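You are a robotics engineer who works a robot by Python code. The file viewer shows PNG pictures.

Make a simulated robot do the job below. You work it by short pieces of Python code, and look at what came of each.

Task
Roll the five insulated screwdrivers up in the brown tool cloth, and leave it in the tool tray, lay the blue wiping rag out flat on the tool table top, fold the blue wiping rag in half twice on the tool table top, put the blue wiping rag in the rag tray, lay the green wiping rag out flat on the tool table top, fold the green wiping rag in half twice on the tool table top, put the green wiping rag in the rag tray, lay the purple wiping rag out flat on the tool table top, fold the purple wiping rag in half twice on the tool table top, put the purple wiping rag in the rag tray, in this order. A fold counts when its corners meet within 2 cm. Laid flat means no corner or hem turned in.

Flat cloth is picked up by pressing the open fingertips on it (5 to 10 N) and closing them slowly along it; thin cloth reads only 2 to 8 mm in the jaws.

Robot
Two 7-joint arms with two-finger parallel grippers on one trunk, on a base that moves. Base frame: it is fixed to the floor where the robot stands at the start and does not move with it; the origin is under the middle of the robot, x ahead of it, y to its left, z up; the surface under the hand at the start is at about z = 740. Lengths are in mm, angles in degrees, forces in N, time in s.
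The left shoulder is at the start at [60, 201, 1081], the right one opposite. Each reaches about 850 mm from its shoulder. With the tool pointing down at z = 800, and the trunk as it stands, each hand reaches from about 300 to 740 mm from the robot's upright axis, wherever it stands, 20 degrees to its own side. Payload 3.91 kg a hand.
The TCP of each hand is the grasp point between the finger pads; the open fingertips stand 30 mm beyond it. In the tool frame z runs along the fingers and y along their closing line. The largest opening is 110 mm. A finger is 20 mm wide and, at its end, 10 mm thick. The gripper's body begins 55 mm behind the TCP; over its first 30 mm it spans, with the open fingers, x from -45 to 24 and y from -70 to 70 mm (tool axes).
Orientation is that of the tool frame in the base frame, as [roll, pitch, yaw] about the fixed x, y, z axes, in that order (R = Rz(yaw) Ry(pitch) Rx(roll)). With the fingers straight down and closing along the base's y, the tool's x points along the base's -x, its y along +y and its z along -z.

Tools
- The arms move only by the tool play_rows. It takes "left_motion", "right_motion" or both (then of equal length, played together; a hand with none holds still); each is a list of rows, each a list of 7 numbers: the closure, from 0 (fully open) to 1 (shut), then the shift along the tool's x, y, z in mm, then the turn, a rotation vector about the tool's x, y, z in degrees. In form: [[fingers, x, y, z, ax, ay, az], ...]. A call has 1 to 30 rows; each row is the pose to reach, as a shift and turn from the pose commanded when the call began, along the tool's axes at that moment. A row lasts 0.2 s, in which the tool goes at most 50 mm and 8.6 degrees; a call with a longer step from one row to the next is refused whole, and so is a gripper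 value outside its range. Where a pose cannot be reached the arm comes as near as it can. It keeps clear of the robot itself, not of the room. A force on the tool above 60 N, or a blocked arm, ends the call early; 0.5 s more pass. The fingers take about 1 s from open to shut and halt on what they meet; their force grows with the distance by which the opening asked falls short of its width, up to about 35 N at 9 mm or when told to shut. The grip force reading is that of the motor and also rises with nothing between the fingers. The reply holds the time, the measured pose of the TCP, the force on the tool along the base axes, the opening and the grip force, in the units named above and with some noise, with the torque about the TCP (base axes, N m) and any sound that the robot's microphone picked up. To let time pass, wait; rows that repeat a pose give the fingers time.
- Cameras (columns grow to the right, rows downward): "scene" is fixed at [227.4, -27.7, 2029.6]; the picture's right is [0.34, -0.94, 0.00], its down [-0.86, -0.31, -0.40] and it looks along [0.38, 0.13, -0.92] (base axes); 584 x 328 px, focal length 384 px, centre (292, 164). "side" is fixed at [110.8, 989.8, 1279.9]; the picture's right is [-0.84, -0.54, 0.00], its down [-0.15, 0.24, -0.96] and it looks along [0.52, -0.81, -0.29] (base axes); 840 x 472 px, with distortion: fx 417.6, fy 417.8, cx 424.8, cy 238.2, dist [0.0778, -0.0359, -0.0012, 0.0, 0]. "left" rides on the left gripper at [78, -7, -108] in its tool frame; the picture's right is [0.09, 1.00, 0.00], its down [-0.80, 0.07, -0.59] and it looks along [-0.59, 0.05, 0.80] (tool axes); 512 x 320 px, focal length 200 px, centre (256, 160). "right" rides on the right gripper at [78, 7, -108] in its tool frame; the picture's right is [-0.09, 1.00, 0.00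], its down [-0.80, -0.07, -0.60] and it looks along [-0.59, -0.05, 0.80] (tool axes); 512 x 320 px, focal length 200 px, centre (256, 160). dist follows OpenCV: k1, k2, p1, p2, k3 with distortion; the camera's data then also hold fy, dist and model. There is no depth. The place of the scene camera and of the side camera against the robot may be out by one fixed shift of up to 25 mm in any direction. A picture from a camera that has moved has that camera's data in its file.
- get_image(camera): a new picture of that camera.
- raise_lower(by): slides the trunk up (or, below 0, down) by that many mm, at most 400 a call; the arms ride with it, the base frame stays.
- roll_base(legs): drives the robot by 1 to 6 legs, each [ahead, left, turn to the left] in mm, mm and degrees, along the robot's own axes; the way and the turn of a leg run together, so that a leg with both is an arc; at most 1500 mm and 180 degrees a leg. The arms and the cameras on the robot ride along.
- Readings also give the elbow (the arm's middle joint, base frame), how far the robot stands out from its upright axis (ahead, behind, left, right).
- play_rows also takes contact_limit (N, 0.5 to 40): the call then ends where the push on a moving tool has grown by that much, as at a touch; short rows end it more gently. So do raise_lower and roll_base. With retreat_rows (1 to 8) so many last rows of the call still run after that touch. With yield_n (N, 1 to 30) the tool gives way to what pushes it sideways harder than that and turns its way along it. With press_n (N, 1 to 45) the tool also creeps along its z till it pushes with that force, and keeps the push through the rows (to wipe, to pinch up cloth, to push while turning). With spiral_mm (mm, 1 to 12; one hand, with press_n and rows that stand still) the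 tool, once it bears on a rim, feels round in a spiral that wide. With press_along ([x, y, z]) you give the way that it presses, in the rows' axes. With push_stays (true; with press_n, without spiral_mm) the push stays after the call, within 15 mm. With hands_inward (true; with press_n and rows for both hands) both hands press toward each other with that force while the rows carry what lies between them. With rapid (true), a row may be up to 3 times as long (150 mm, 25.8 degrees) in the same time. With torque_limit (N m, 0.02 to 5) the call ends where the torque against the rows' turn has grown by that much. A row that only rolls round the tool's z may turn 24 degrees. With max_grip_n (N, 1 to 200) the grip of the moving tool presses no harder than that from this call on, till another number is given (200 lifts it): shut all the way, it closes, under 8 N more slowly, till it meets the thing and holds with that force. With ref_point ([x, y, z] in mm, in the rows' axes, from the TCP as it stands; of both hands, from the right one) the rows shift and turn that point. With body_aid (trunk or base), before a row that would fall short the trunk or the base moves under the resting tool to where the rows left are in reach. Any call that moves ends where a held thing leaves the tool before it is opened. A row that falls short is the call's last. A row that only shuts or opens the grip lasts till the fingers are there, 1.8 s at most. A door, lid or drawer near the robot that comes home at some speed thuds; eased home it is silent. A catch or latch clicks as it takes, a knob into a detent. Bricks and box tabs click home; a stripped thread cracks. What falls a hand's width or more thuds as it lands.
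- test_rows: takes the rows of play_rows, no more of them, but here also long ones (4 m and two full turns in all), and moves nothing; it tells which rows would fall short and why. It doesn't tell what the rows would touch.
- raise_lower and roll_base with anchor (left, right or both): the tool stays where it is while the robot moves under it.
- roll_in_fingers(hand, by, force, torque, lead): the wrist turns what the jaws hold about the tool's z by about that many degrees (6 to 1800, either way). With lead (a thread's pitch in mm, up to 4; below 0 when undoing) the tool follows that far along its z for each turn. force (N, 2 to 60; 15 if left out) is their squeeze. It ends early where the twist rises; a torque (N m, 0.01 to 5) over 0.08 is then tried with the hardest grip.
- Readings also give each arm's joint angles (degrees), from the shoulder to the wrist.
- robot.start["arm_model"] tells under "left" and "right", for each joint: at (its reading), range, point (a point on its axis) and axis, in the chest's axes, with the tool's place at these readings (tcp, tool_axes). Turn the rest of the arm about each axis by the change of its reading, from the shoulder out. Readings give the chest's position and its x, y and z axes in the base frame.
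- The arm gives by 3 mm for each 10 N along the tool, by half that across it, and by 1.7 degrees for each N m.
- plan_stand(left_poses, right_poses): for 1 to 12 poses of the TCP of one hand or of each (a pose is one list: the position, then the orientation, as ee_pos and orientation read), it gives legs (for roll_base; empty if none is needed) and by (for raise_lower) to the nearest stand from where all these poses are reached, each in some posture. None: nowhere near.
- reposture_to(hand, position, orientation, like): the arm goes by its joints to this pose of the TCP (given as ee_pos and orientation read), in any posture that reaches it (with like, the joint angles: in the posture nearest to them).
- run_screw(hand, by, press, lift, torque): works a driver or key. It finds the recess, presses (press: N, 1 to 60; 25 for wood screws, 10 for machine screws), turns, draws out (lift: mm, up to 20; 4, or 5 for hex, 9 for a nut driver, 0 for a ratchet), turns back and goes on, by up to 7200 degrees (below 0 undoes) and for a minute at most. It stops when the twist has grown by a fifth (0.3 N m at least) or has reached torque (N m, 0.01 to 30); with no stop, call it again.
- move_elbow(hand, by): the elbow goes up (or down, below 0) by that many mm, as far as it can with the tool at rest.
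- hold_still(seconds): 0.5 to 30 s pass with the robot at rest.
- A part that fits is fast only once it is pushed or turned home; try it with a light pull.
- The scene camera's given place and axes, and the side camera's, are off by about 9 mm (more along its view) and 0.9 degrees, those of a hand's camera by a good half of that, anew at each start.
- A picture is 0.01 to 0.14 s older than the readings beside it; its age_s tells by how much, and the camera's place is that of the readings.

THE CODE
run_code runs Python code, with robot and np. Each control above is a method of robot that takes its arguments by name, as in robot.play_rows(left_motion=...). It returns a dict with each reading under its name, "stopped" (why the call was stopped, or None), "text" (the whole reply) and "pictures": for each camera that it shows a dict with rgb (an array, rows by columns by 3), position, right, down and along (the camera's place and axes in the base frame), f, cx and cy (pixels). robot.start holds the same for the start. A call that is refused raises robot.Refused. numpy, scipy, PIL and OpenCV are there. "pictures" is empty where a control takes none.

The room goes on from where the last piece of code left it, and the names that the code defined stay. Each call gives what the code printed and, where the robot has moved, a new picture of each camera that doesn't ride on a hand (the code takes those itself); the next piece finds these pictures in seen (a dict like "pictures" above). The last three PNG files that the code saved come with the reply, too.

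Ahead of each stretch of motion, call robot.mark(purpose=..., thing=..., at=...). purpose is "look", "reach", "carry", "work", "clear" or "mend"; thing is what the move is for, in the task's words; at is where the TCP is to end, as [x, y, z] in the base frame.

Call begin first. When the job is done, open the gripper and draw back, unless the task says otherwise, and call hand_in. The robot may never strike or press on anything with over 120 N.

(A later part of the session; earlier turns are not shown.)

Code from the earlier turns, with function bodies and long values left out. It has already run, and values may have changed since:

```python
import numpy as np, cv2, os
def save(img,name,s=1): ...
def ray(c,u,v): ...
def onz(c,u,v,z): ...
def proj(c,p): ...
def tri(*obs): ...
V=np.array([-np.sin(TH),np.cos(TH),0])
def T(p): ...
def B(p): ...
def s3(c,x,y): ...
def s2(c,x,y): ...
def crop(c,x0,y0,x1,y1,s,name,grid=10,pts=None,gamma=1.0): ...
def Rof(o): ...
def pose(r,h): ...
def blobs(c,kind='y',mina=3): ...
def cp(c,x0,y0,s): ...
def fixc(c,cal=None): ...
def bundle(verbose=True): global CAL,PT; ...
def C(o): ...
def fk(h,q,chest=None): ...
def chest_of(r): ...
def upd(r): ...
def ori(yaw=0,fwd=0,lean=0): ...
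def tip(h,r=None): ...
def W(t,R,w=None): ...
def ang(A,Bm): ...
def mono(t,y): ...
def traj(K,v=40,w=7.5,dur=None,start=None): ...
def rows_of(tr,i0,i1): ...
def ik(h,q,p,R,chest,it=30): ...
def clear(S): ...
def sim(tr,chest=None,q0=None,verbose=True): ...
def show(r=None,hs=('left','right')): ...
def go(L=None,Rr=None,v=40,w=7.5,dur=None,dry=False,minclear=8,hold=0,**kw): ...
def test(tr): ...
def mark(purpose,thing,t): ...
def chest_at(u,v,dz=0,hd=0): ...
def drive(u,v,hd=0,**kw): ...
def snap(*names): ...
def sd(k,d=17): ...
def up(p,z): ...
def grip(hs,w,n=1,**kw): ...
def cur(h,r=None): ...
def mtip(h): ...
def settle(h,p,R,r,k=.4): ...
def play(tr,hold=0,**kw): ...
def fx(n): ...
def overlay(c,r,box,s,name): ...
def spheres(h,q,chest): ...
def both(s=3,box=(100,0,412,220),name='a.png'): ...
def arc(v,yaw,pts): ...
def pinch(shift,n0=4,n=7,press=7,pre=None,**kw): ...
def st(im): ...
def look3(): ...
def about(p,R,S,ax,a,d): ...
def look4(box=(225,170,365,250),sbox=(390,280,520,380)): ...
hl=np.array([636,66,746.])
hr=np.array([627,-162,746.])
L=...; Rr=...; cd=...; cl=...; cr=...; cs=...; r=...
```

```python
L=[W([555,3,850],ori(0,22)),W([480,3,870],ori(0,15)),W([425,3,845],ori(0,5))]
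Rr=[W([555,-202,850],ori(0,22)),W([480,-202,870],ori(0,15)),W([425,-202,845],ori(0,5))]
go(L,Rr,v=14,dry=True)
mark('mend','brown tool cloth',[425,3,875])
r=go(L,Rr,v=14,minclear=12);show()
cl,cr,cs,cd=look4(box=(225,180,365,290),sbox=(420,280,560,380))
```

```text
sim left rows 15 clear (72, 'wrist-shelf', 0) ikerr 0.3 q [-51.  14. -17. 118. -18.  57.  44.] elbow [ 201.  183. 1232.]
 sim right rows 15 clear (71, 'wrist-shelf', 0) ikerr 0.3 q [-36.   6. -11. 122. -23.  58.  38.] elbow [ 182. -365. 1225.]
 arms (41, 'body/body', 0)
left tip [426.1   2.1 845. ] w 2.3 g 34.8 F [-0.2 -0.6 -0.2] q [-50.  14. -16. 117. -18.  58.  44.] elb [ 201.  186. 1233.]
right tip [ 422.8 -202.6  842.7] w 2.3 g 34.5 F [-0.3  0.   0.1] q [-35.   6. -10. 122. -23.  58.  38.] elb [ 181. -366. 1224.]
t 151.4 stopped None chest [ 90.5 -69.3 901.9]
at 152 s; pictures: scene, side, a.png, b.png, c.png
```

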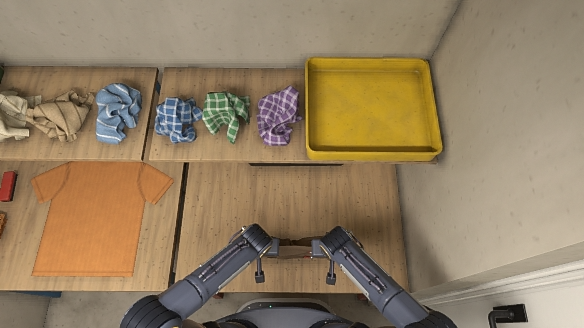

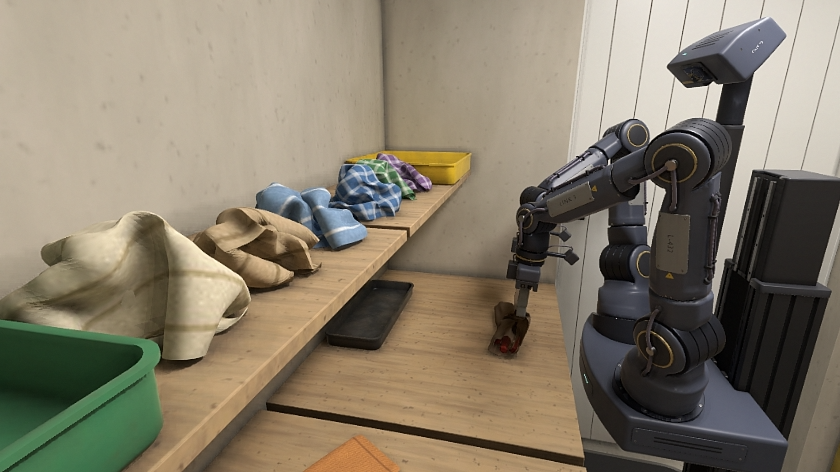

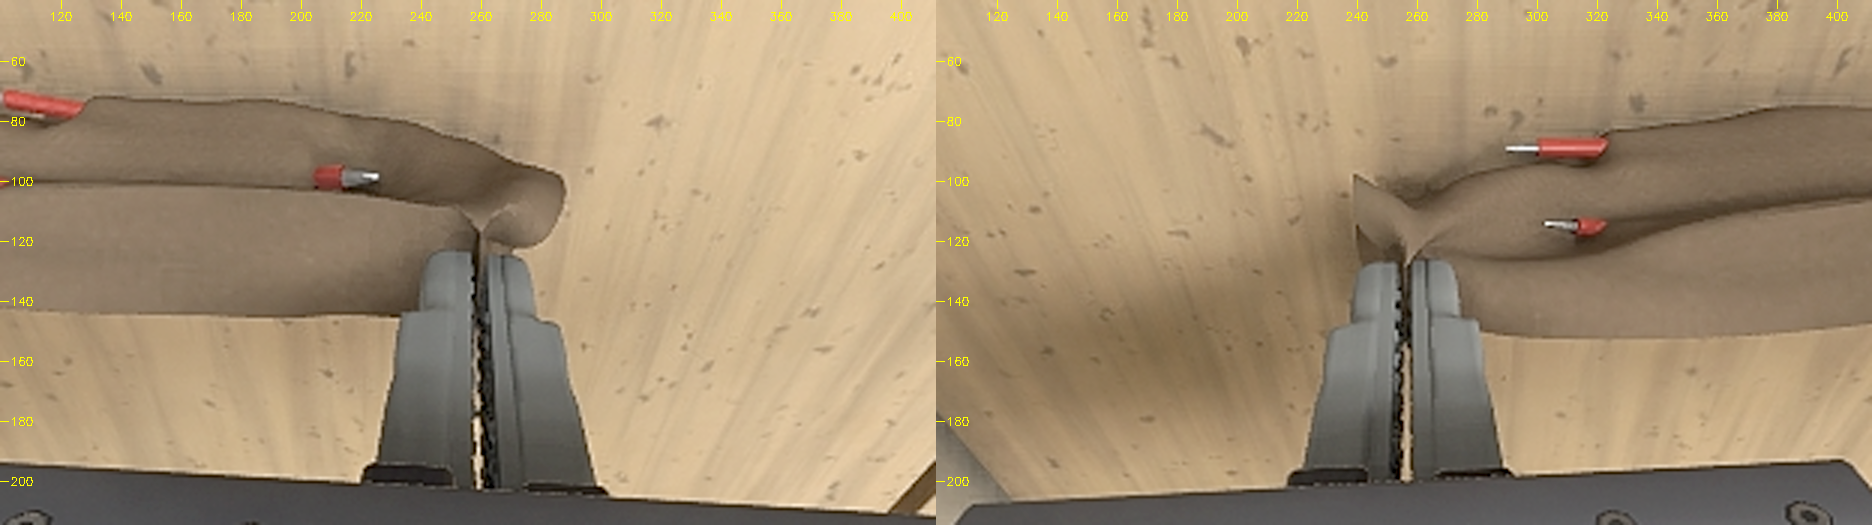

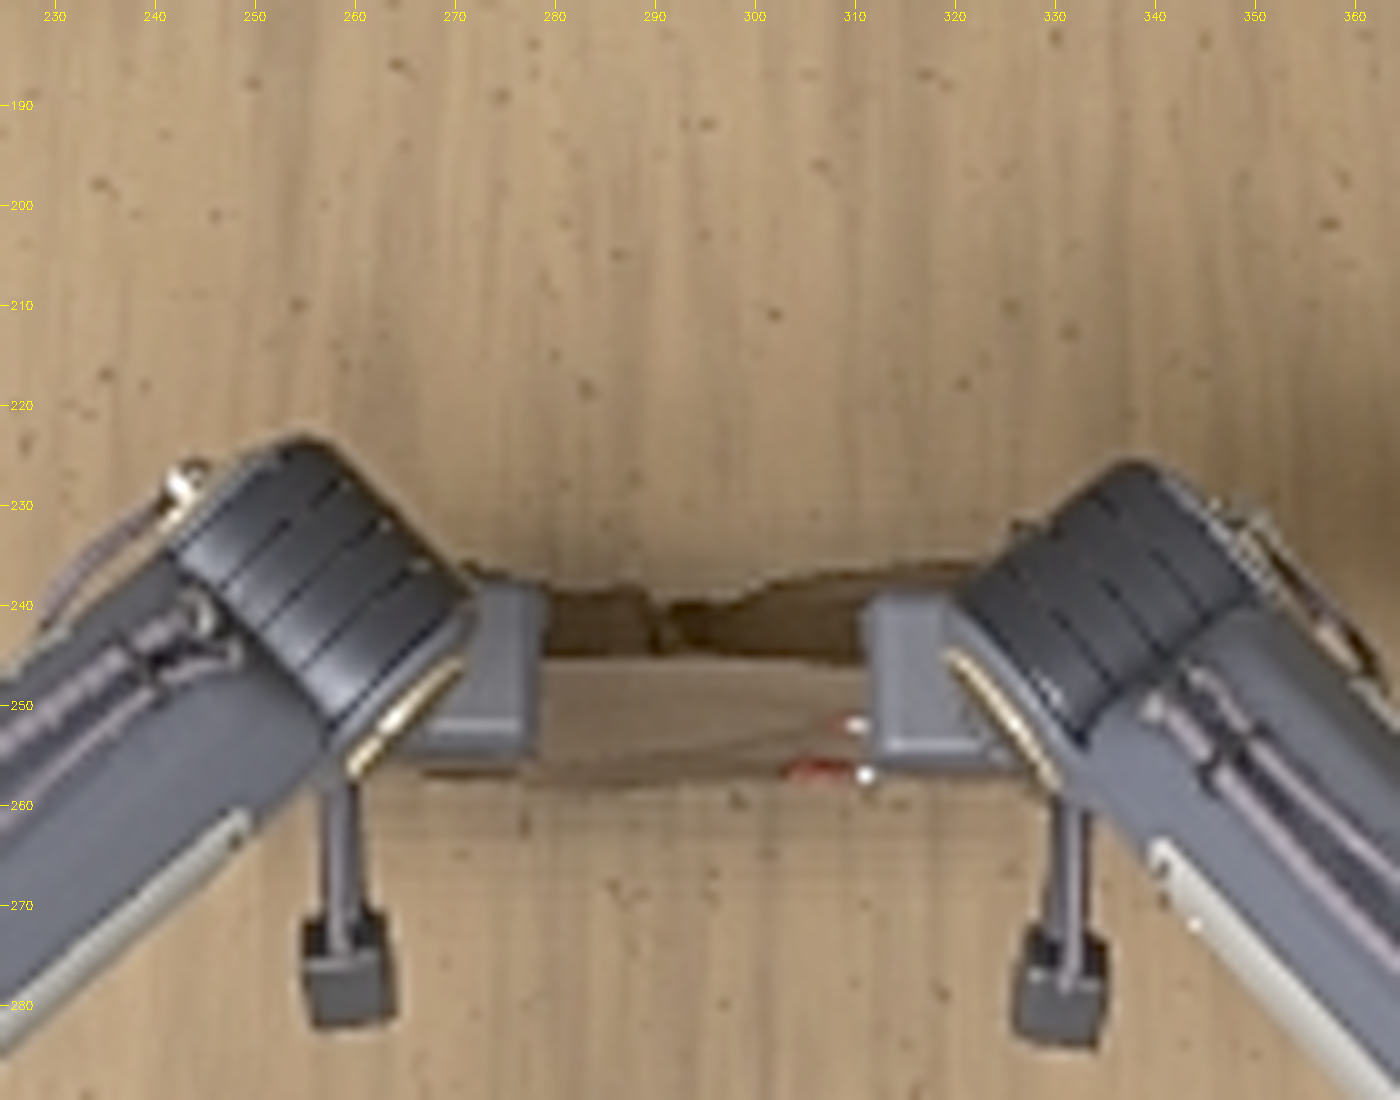

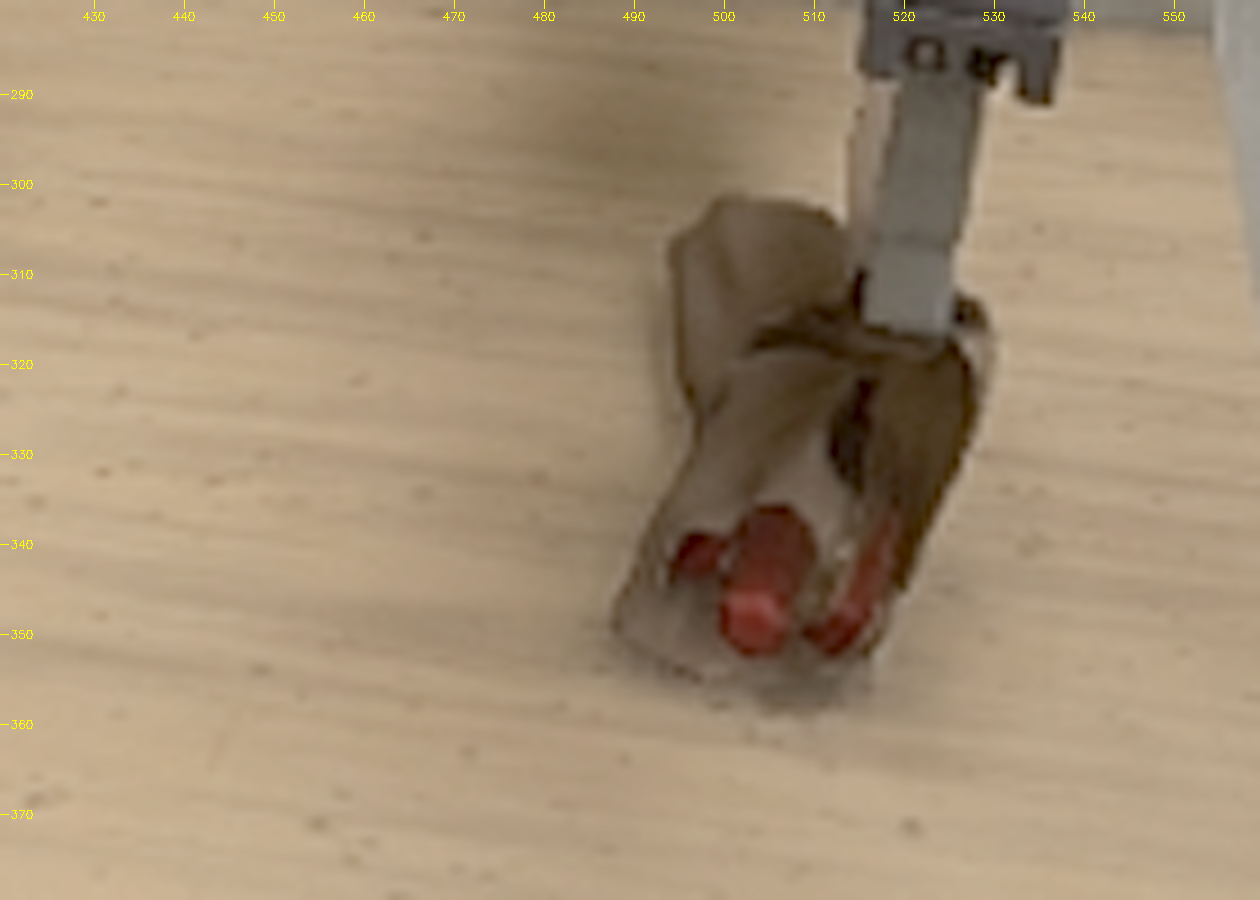

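```python
L=[W([398,0,810],ori(0,3)),W([385,0,765],ori(0,0))]
Rr=[W([398,-202,810],ori(0,3)),W([385,-202,765],ori(0,0))]
mark('mend','brown tool cloth',[385,0,795])
r=go(L,Rr,v=14,minclear=12)
L=[W([385,0,768],ori(0,0),40),W([392,30,820],ori(-20,0),40),W([450,75,835],ori(-90,0),40)]
go(L,v=[10,25,30],dur=[3,0,0],dry=True)
r=go(L,v=[10,25,30],dur=[3,0,0],minclear=12);show()
cl,cr,cs,cd=look4(box=(225,190,365,295),sbox=(440,280,570,380))
crop(cl,150,60,370,215,6,'a.png',gamma=.7)
```

```text
sim left rows 18 clear (105, 'body-table', 0) ikerr 0.2 q [-28.  13.  -9. 115. -19.  61. -60.] elbow [ 215.  211. 1223.]
 arms (40, 'body/body', 3)
left tip [452.   73.3 833.5] w 39.6 g 0.1 F [-0.3 -0.2 -0.8] q [-27.  13.  -7. 115. -20.  60. -60.] elb [ 217.  213. 1222.]
right tip [ 385.4 -203.4  763.2] w 2.3 g 35.2 F [-0.4  0.4  0.4] q [-32.  14. -12. 133. -24.  43.  40.] elb [ 219. -343. 1226.]
t 158.5 stopped None chest [ 90.5 -69.2 901.9]
at 159 s; pictures: scene, side, b.png, c.png, a.png
```

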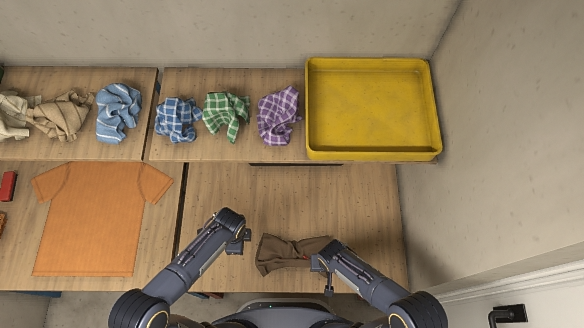

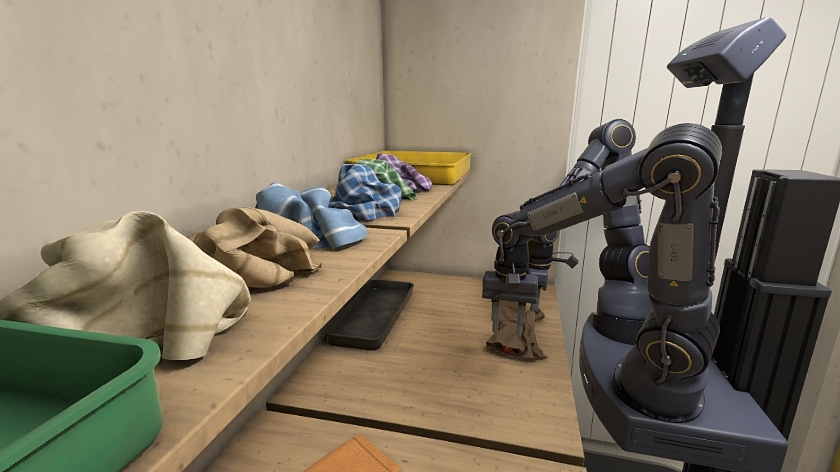

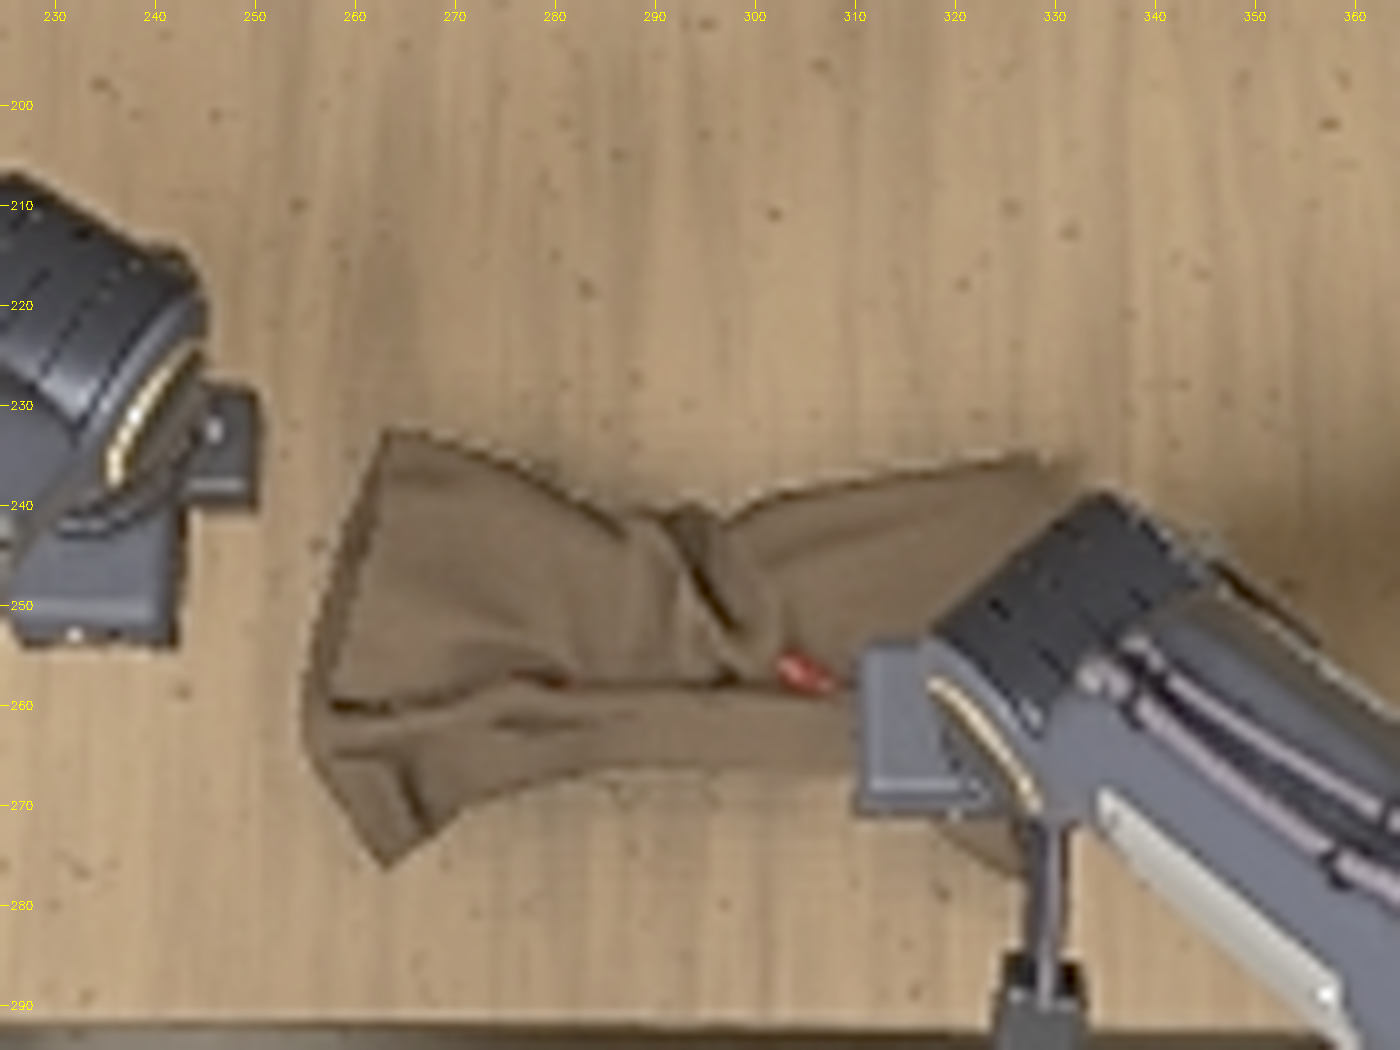

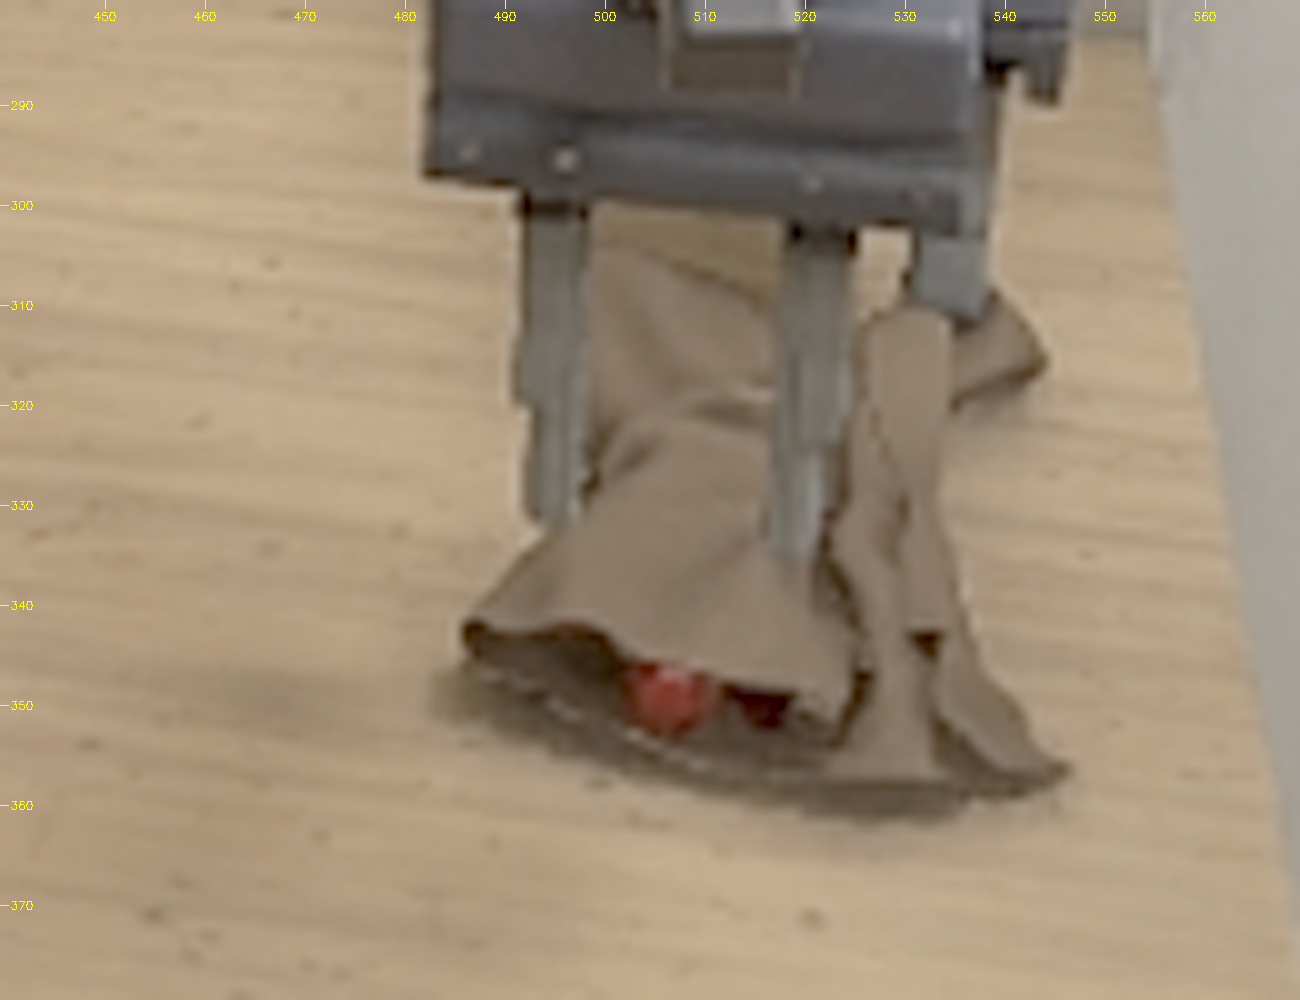

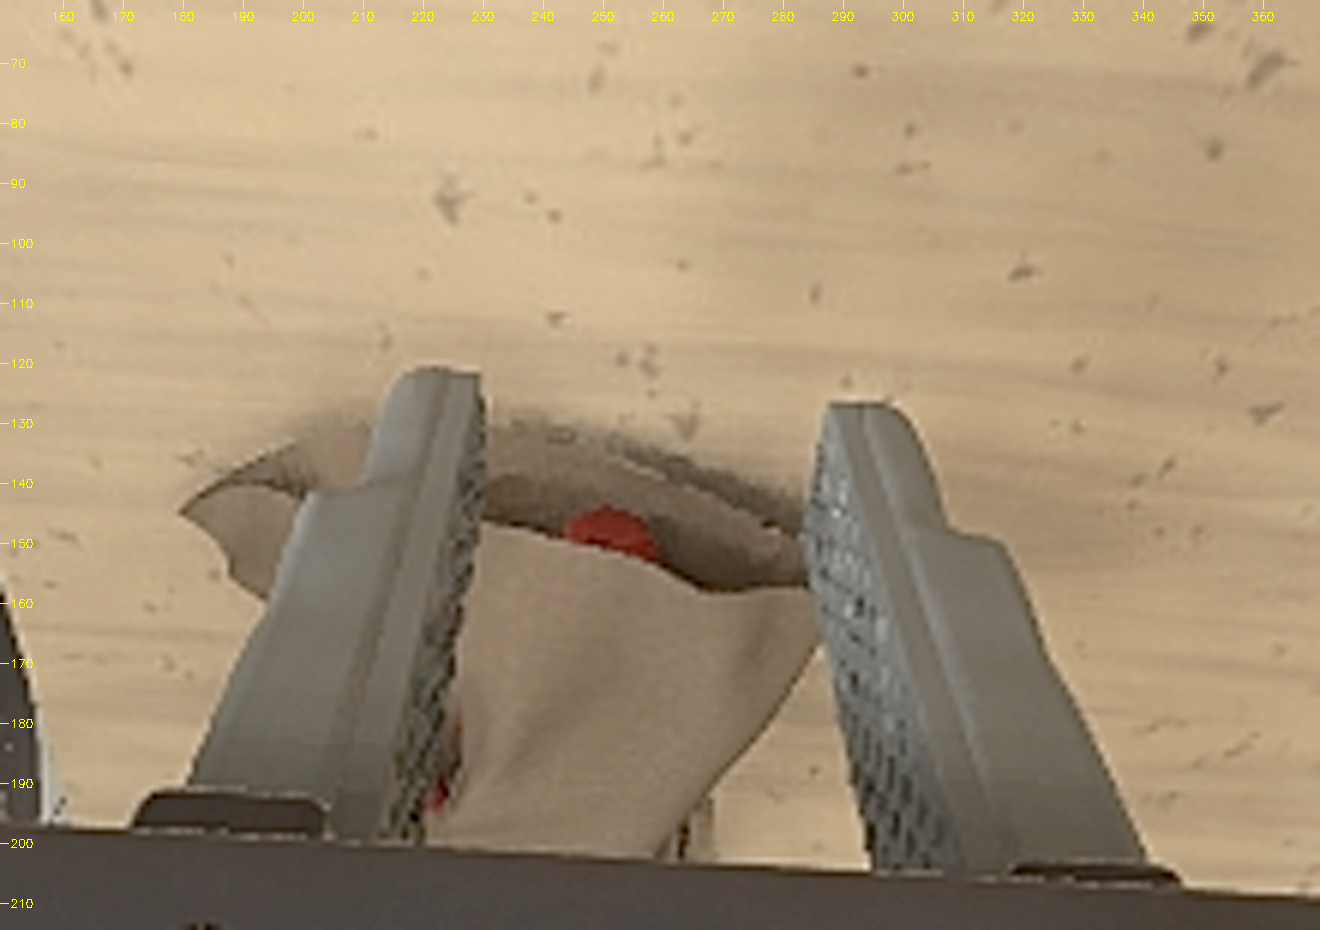

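```python
p,e=tri((cl,251.5,150),(cd,506,349.5));print('butt',T(p),e)
print(T(onz(cd,516,349.5,755)),T(onz(cd,506,349.5,757)))
Rl=ori(-90,0,-45)
L=[W([448,70,790],ori(-90,0,-30),34),W([447,50,760],Rl,32)]
go(L,v=20,dry=True)
mark('mend','insulated screwdrivers',[447,71,781])
r=go(L,v=20,minclear=8);show()
cl,cd=snap('left','side');crop(cl,150,60,370,215,6,'a.png',gamma=.6)
```

```text
butt [451.5   6.1 751.2] [1.0, 1.0]
[427.5   6.6 755. ] [450.3  16.  757. ]
 sim left rows 8 clear (40, 'cam-table', 8) ikerr 0.1 q [  11.   23.   -2.  123.   36.   46. -132.] elbow [ 278.  263. 1184.]
 arms (165, 'body/body', 0)
left tip [447.6  49.1 761.7] w 33.0 g 0.1 F [-0.6 -0.3 -0.7] q [   9.   23.   -4.  123.   37.   47. -132.] elb [ 279.  259. 1187.]
right tip [ 385.5 -203.4  763.2] w 2.3 g 35.3 F [1.3 1.  0.6] q [-32.  14. -12. 133. -24.  43.  40.] elb [ 219. -343. 1226.]
t 160.8 stopped None chest [ 90.6 -69.1 901.9]
at 161 s; pictures: scene, side, a.png
```

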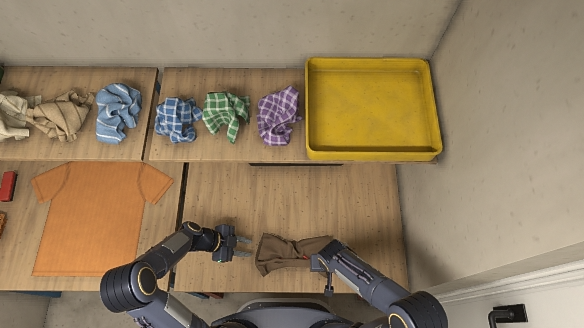

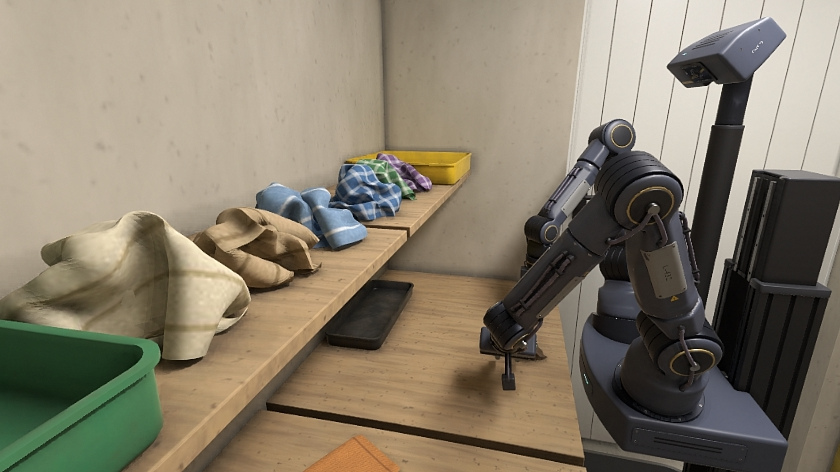

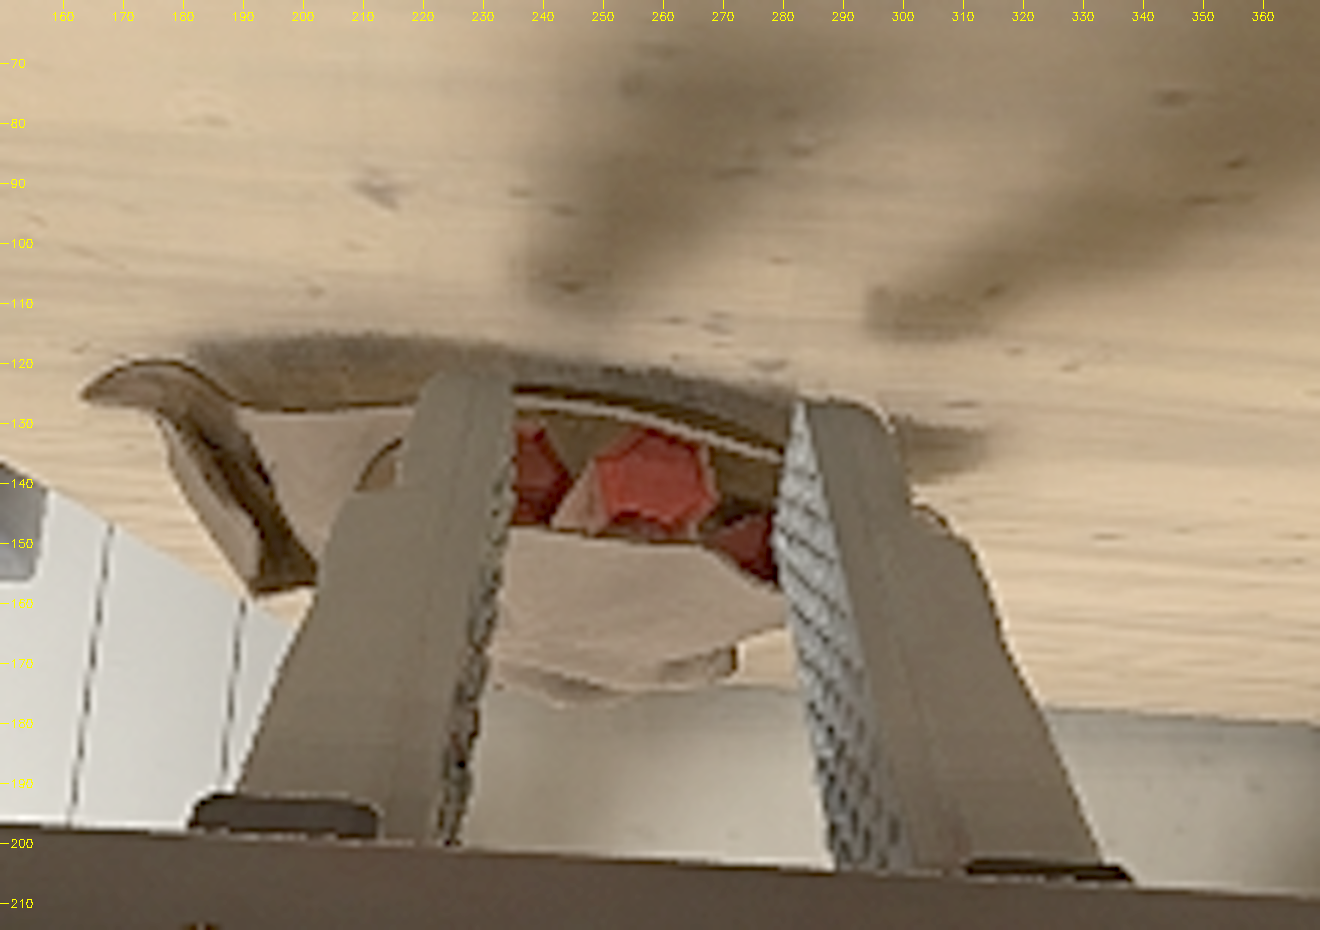

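```python
cd0=dict(cd)
p,e=tri((cl,258.5,140),(cd0,506,349.5));bm=T(p);print(bm,e)
print(T(tri((cl,236,137.5),(cd0,516,349.5))[0]))
for x,y in[(258,124),(258,128),(258,150),(235,147),(280,158)]:
    o,d=ray(cl,x,y);print(T(o+d*(bm[1]+5-o@V)/(d@V)))
tgt=np.array([bm[0],bm[1]-9,bm[2]-1])
tgt[2]=max(tgt[2],753.5);print(tgt)
L=[W(tgt+[0,22,1],Rl,30),W(tgt,Rl,30)]
mark('mend','insulated screwdrivers',tgt+[0,21,21])
r=go(L,v=7,minclear=8,contact_limit=6);show(hs=['left'])
cl,cd,cs=snap('left','side','scene');crop(cl,150,60,370,215,6,'a.png',gamma=.6);crop(cs,225,215,345,295,10,'b.png',gamma=.7)
```

```text
[450.9   9.9 753.3] [0.5, 0.5]
[428.4  -4.9 748.4]
[449.7  14.9 739.5]
[449.9  14.9 743.3]
[451.2  14.9 763.8]
[430.4  14.9 762.7]
[471.5  14.9 769.6]
[450.9   0.9 753.5]
left tip [450.2   1.3 751.4] w 30.6 g 0.0 F [0.  0.7 1.4] q [   5.   27.    0.  124.   42.   39. -131.] elb [ 301.  250. 1178.]
t 163.5 stopped None chest [ 90.6 -69.1 901.9]
at 165 s; pictures: scene, side, a.png, b.png
```

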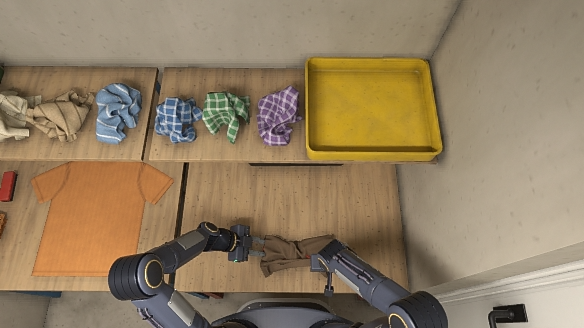

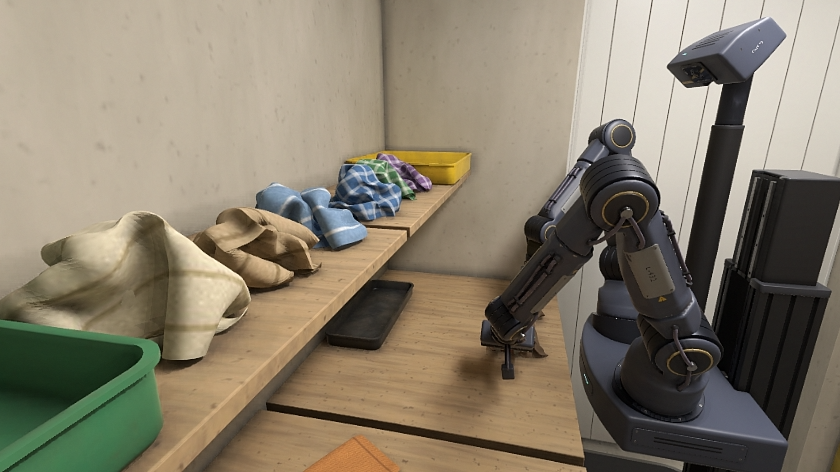

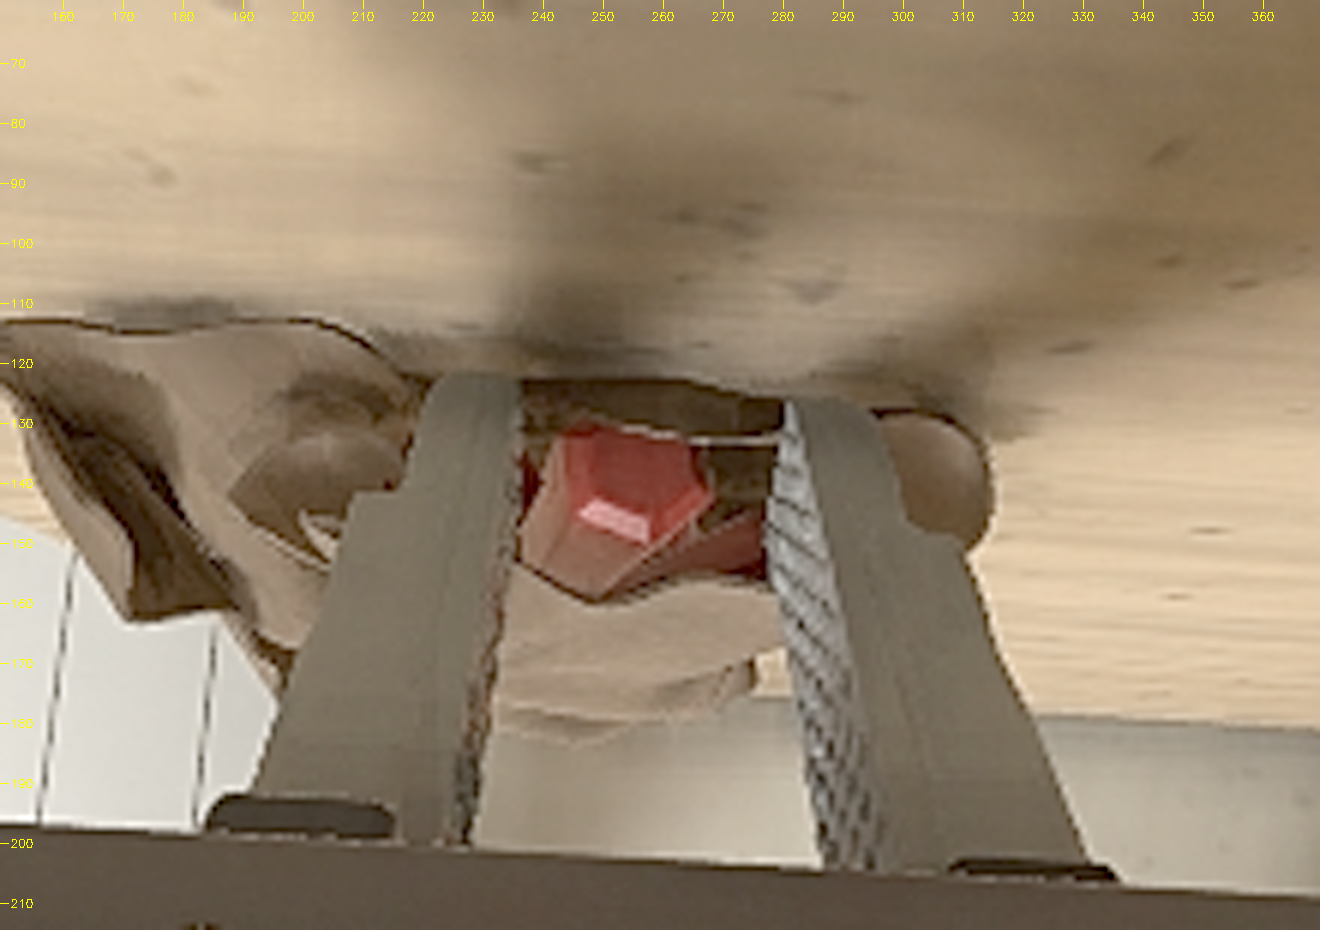

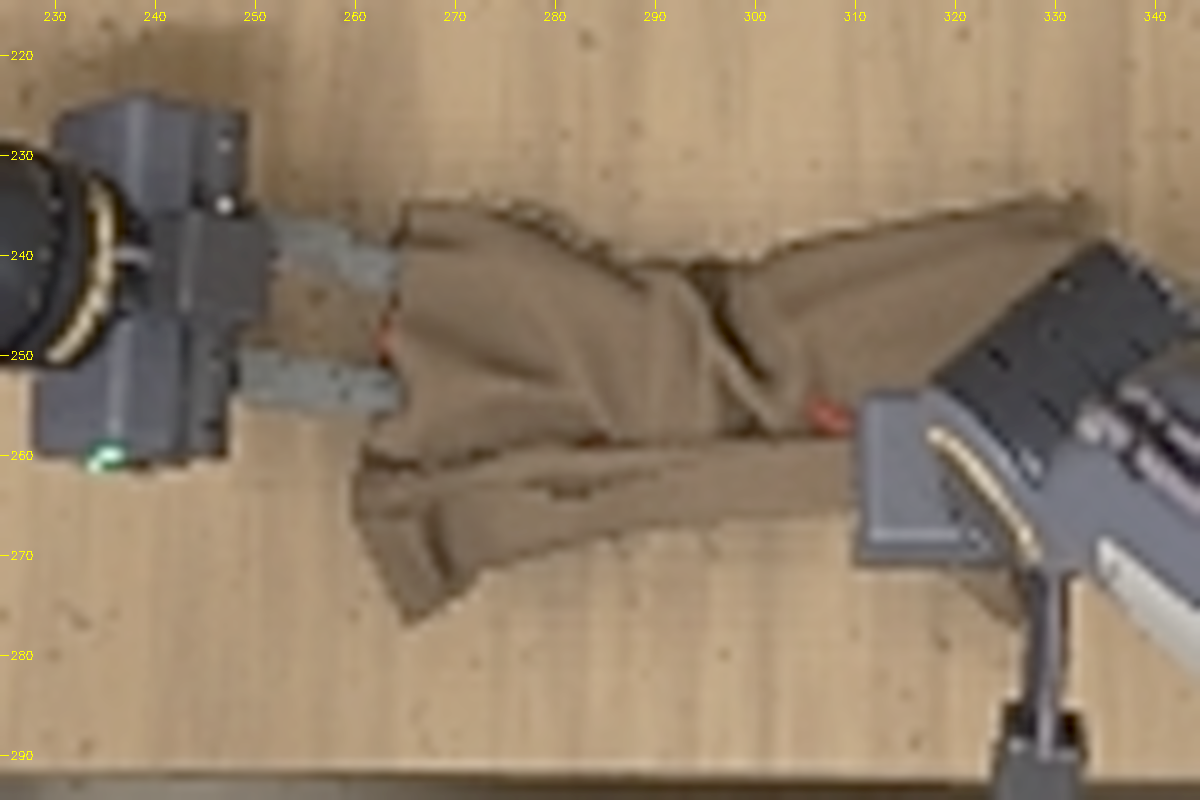

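```python
print(T(onz(cs,262.5,248.5,758)))
tl=tip('left')
r=go([W(tl+[-2,-4,2],Rl,28)],v=4,minclear=8)
r=go([W(tl+[-2,-4,2],Rl,10)],dur=[4],hold=3,max_grip_n=20,minclear=8);show(hs=['left'])
cl,cd,cs=snap('left','side','scene');crop(cl,150,60,370,215,6,'a.png',gamma=.6);crop(cs,225,215,345,295,10,'b.png',gamma=.7)
```

```text
[446.1   6.1 758. ]
left tip [448.9  -3.  755.1] w 19.8 g 20.9 F [-1.2  0.2  0.3] q [   5.   27.    1.  125.   42.   38. -130.] elb [ 301.  250. 1178.]
t 173.4 stopped None chest [ 90.6 -69.1 901.9]
at 173 s; pictures: scene, side, a.png, b.png
```

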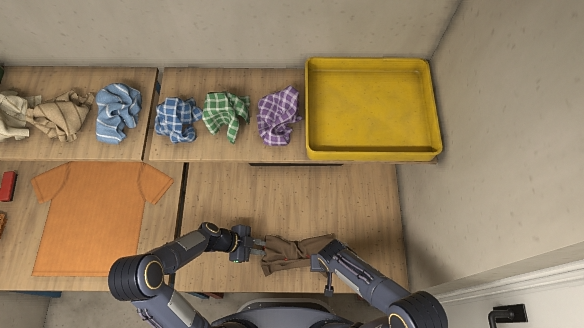

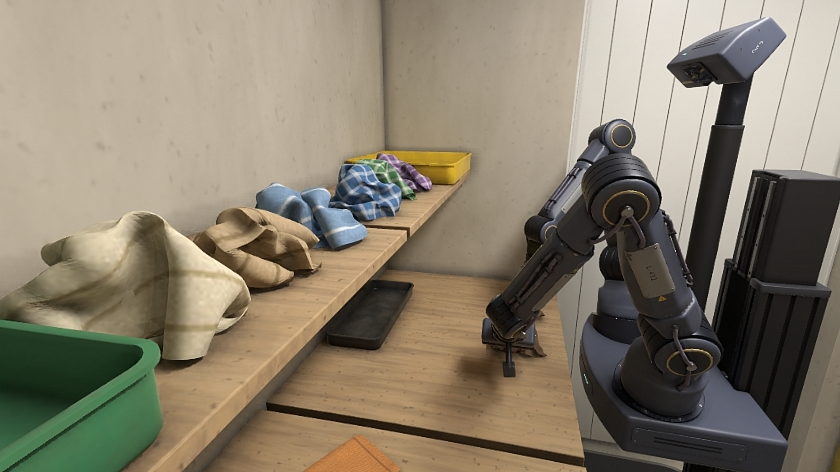

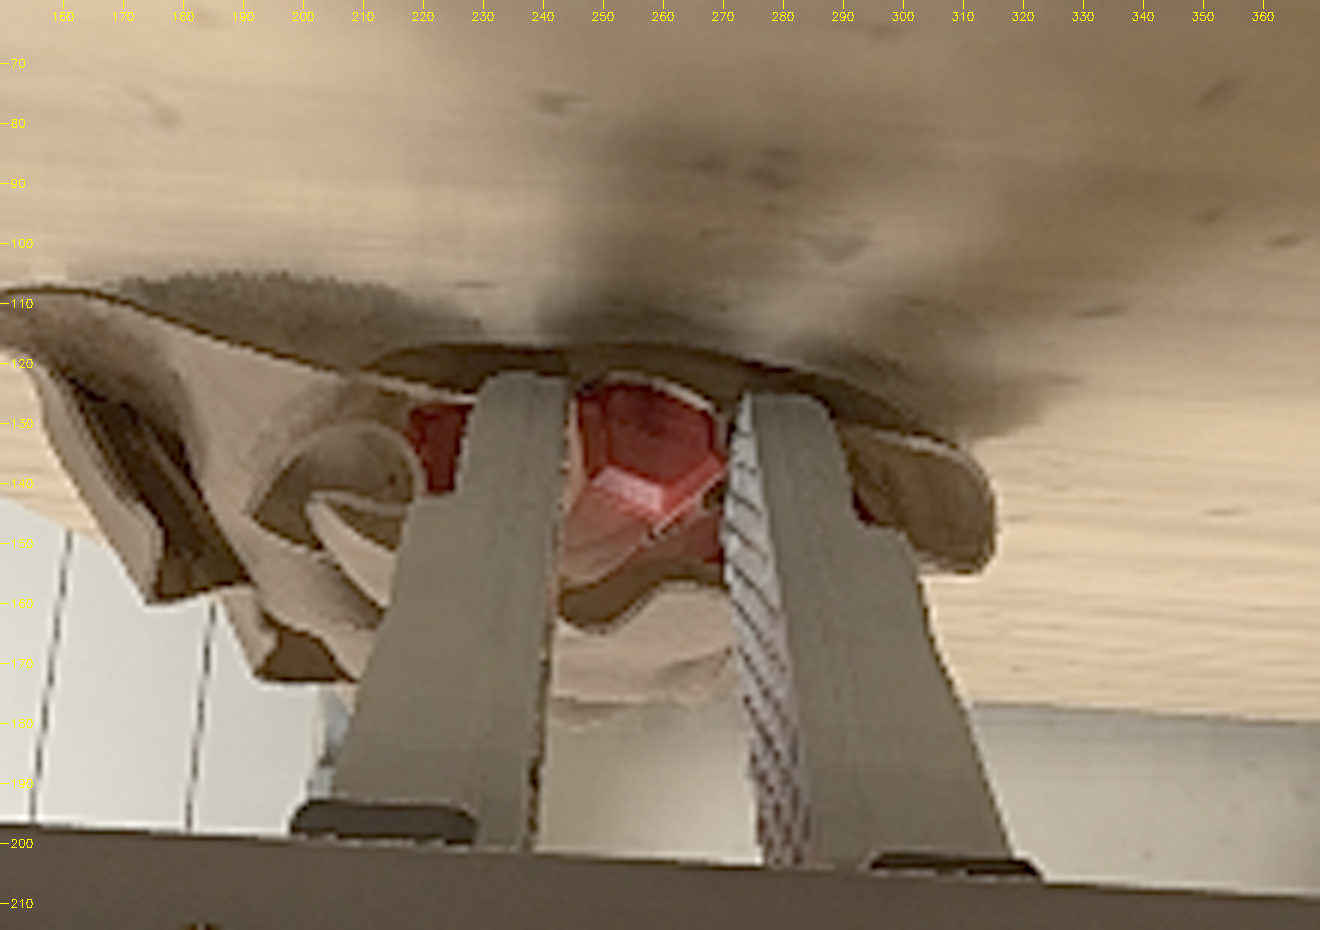

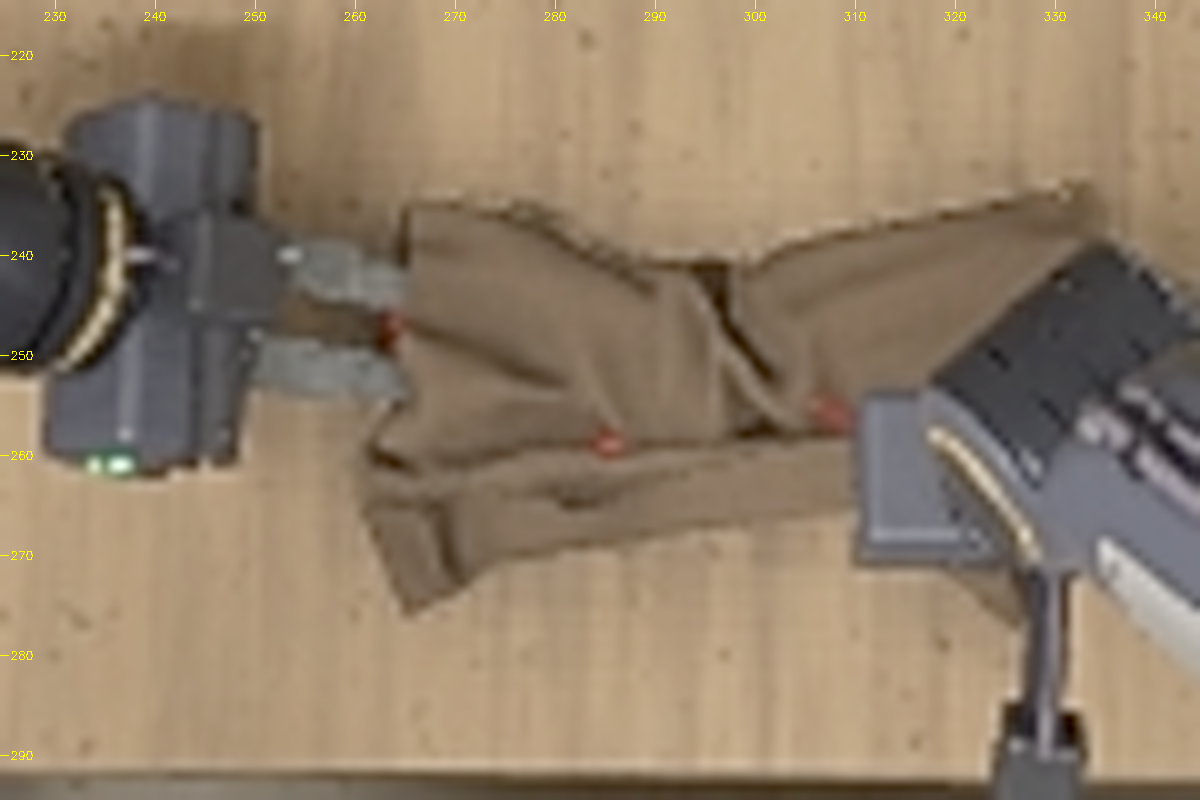

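```python
tl=tip('left');d=np.array([.25,.968,0])
mark('mend','insulated screwdrivers',tl+d*85+[0,21,21])
r=go([W(tl+d*85,Rl)],v=6,contact_limit=10,minclear=8);show()
def look5(box=(205,205,345,295)):
    cl,cd,cs=snap('left','side','scene');crop(cl,150,60,370,215,6,'a.png',gamma=.6);crop(cs,*box,10,'b.png',gamma=.7);return cl,cd,cs
cl,cd,cs=look5()
```

```text
left tip [468.8  78.  753. ] w 19.8 g 20.8 F [-0.1  0.3 -0.2] q [  13.   26.   -4.  117.   34.   51. -133.] elb [ 292.  268. 1175.]
right tip [ 385.5 -203.3  763.2] w 2.3 g 35.5 F [-0.8  0.3 -0.3] q [-32.  14. -12. 133. -24.  43.  40.] elb [ 219. -343. 1226.]
t 177.8 stopped None chest [ 90.6 -69.1 901.9]
at 178 s; pictures: scene, side, a.png, b.png
```

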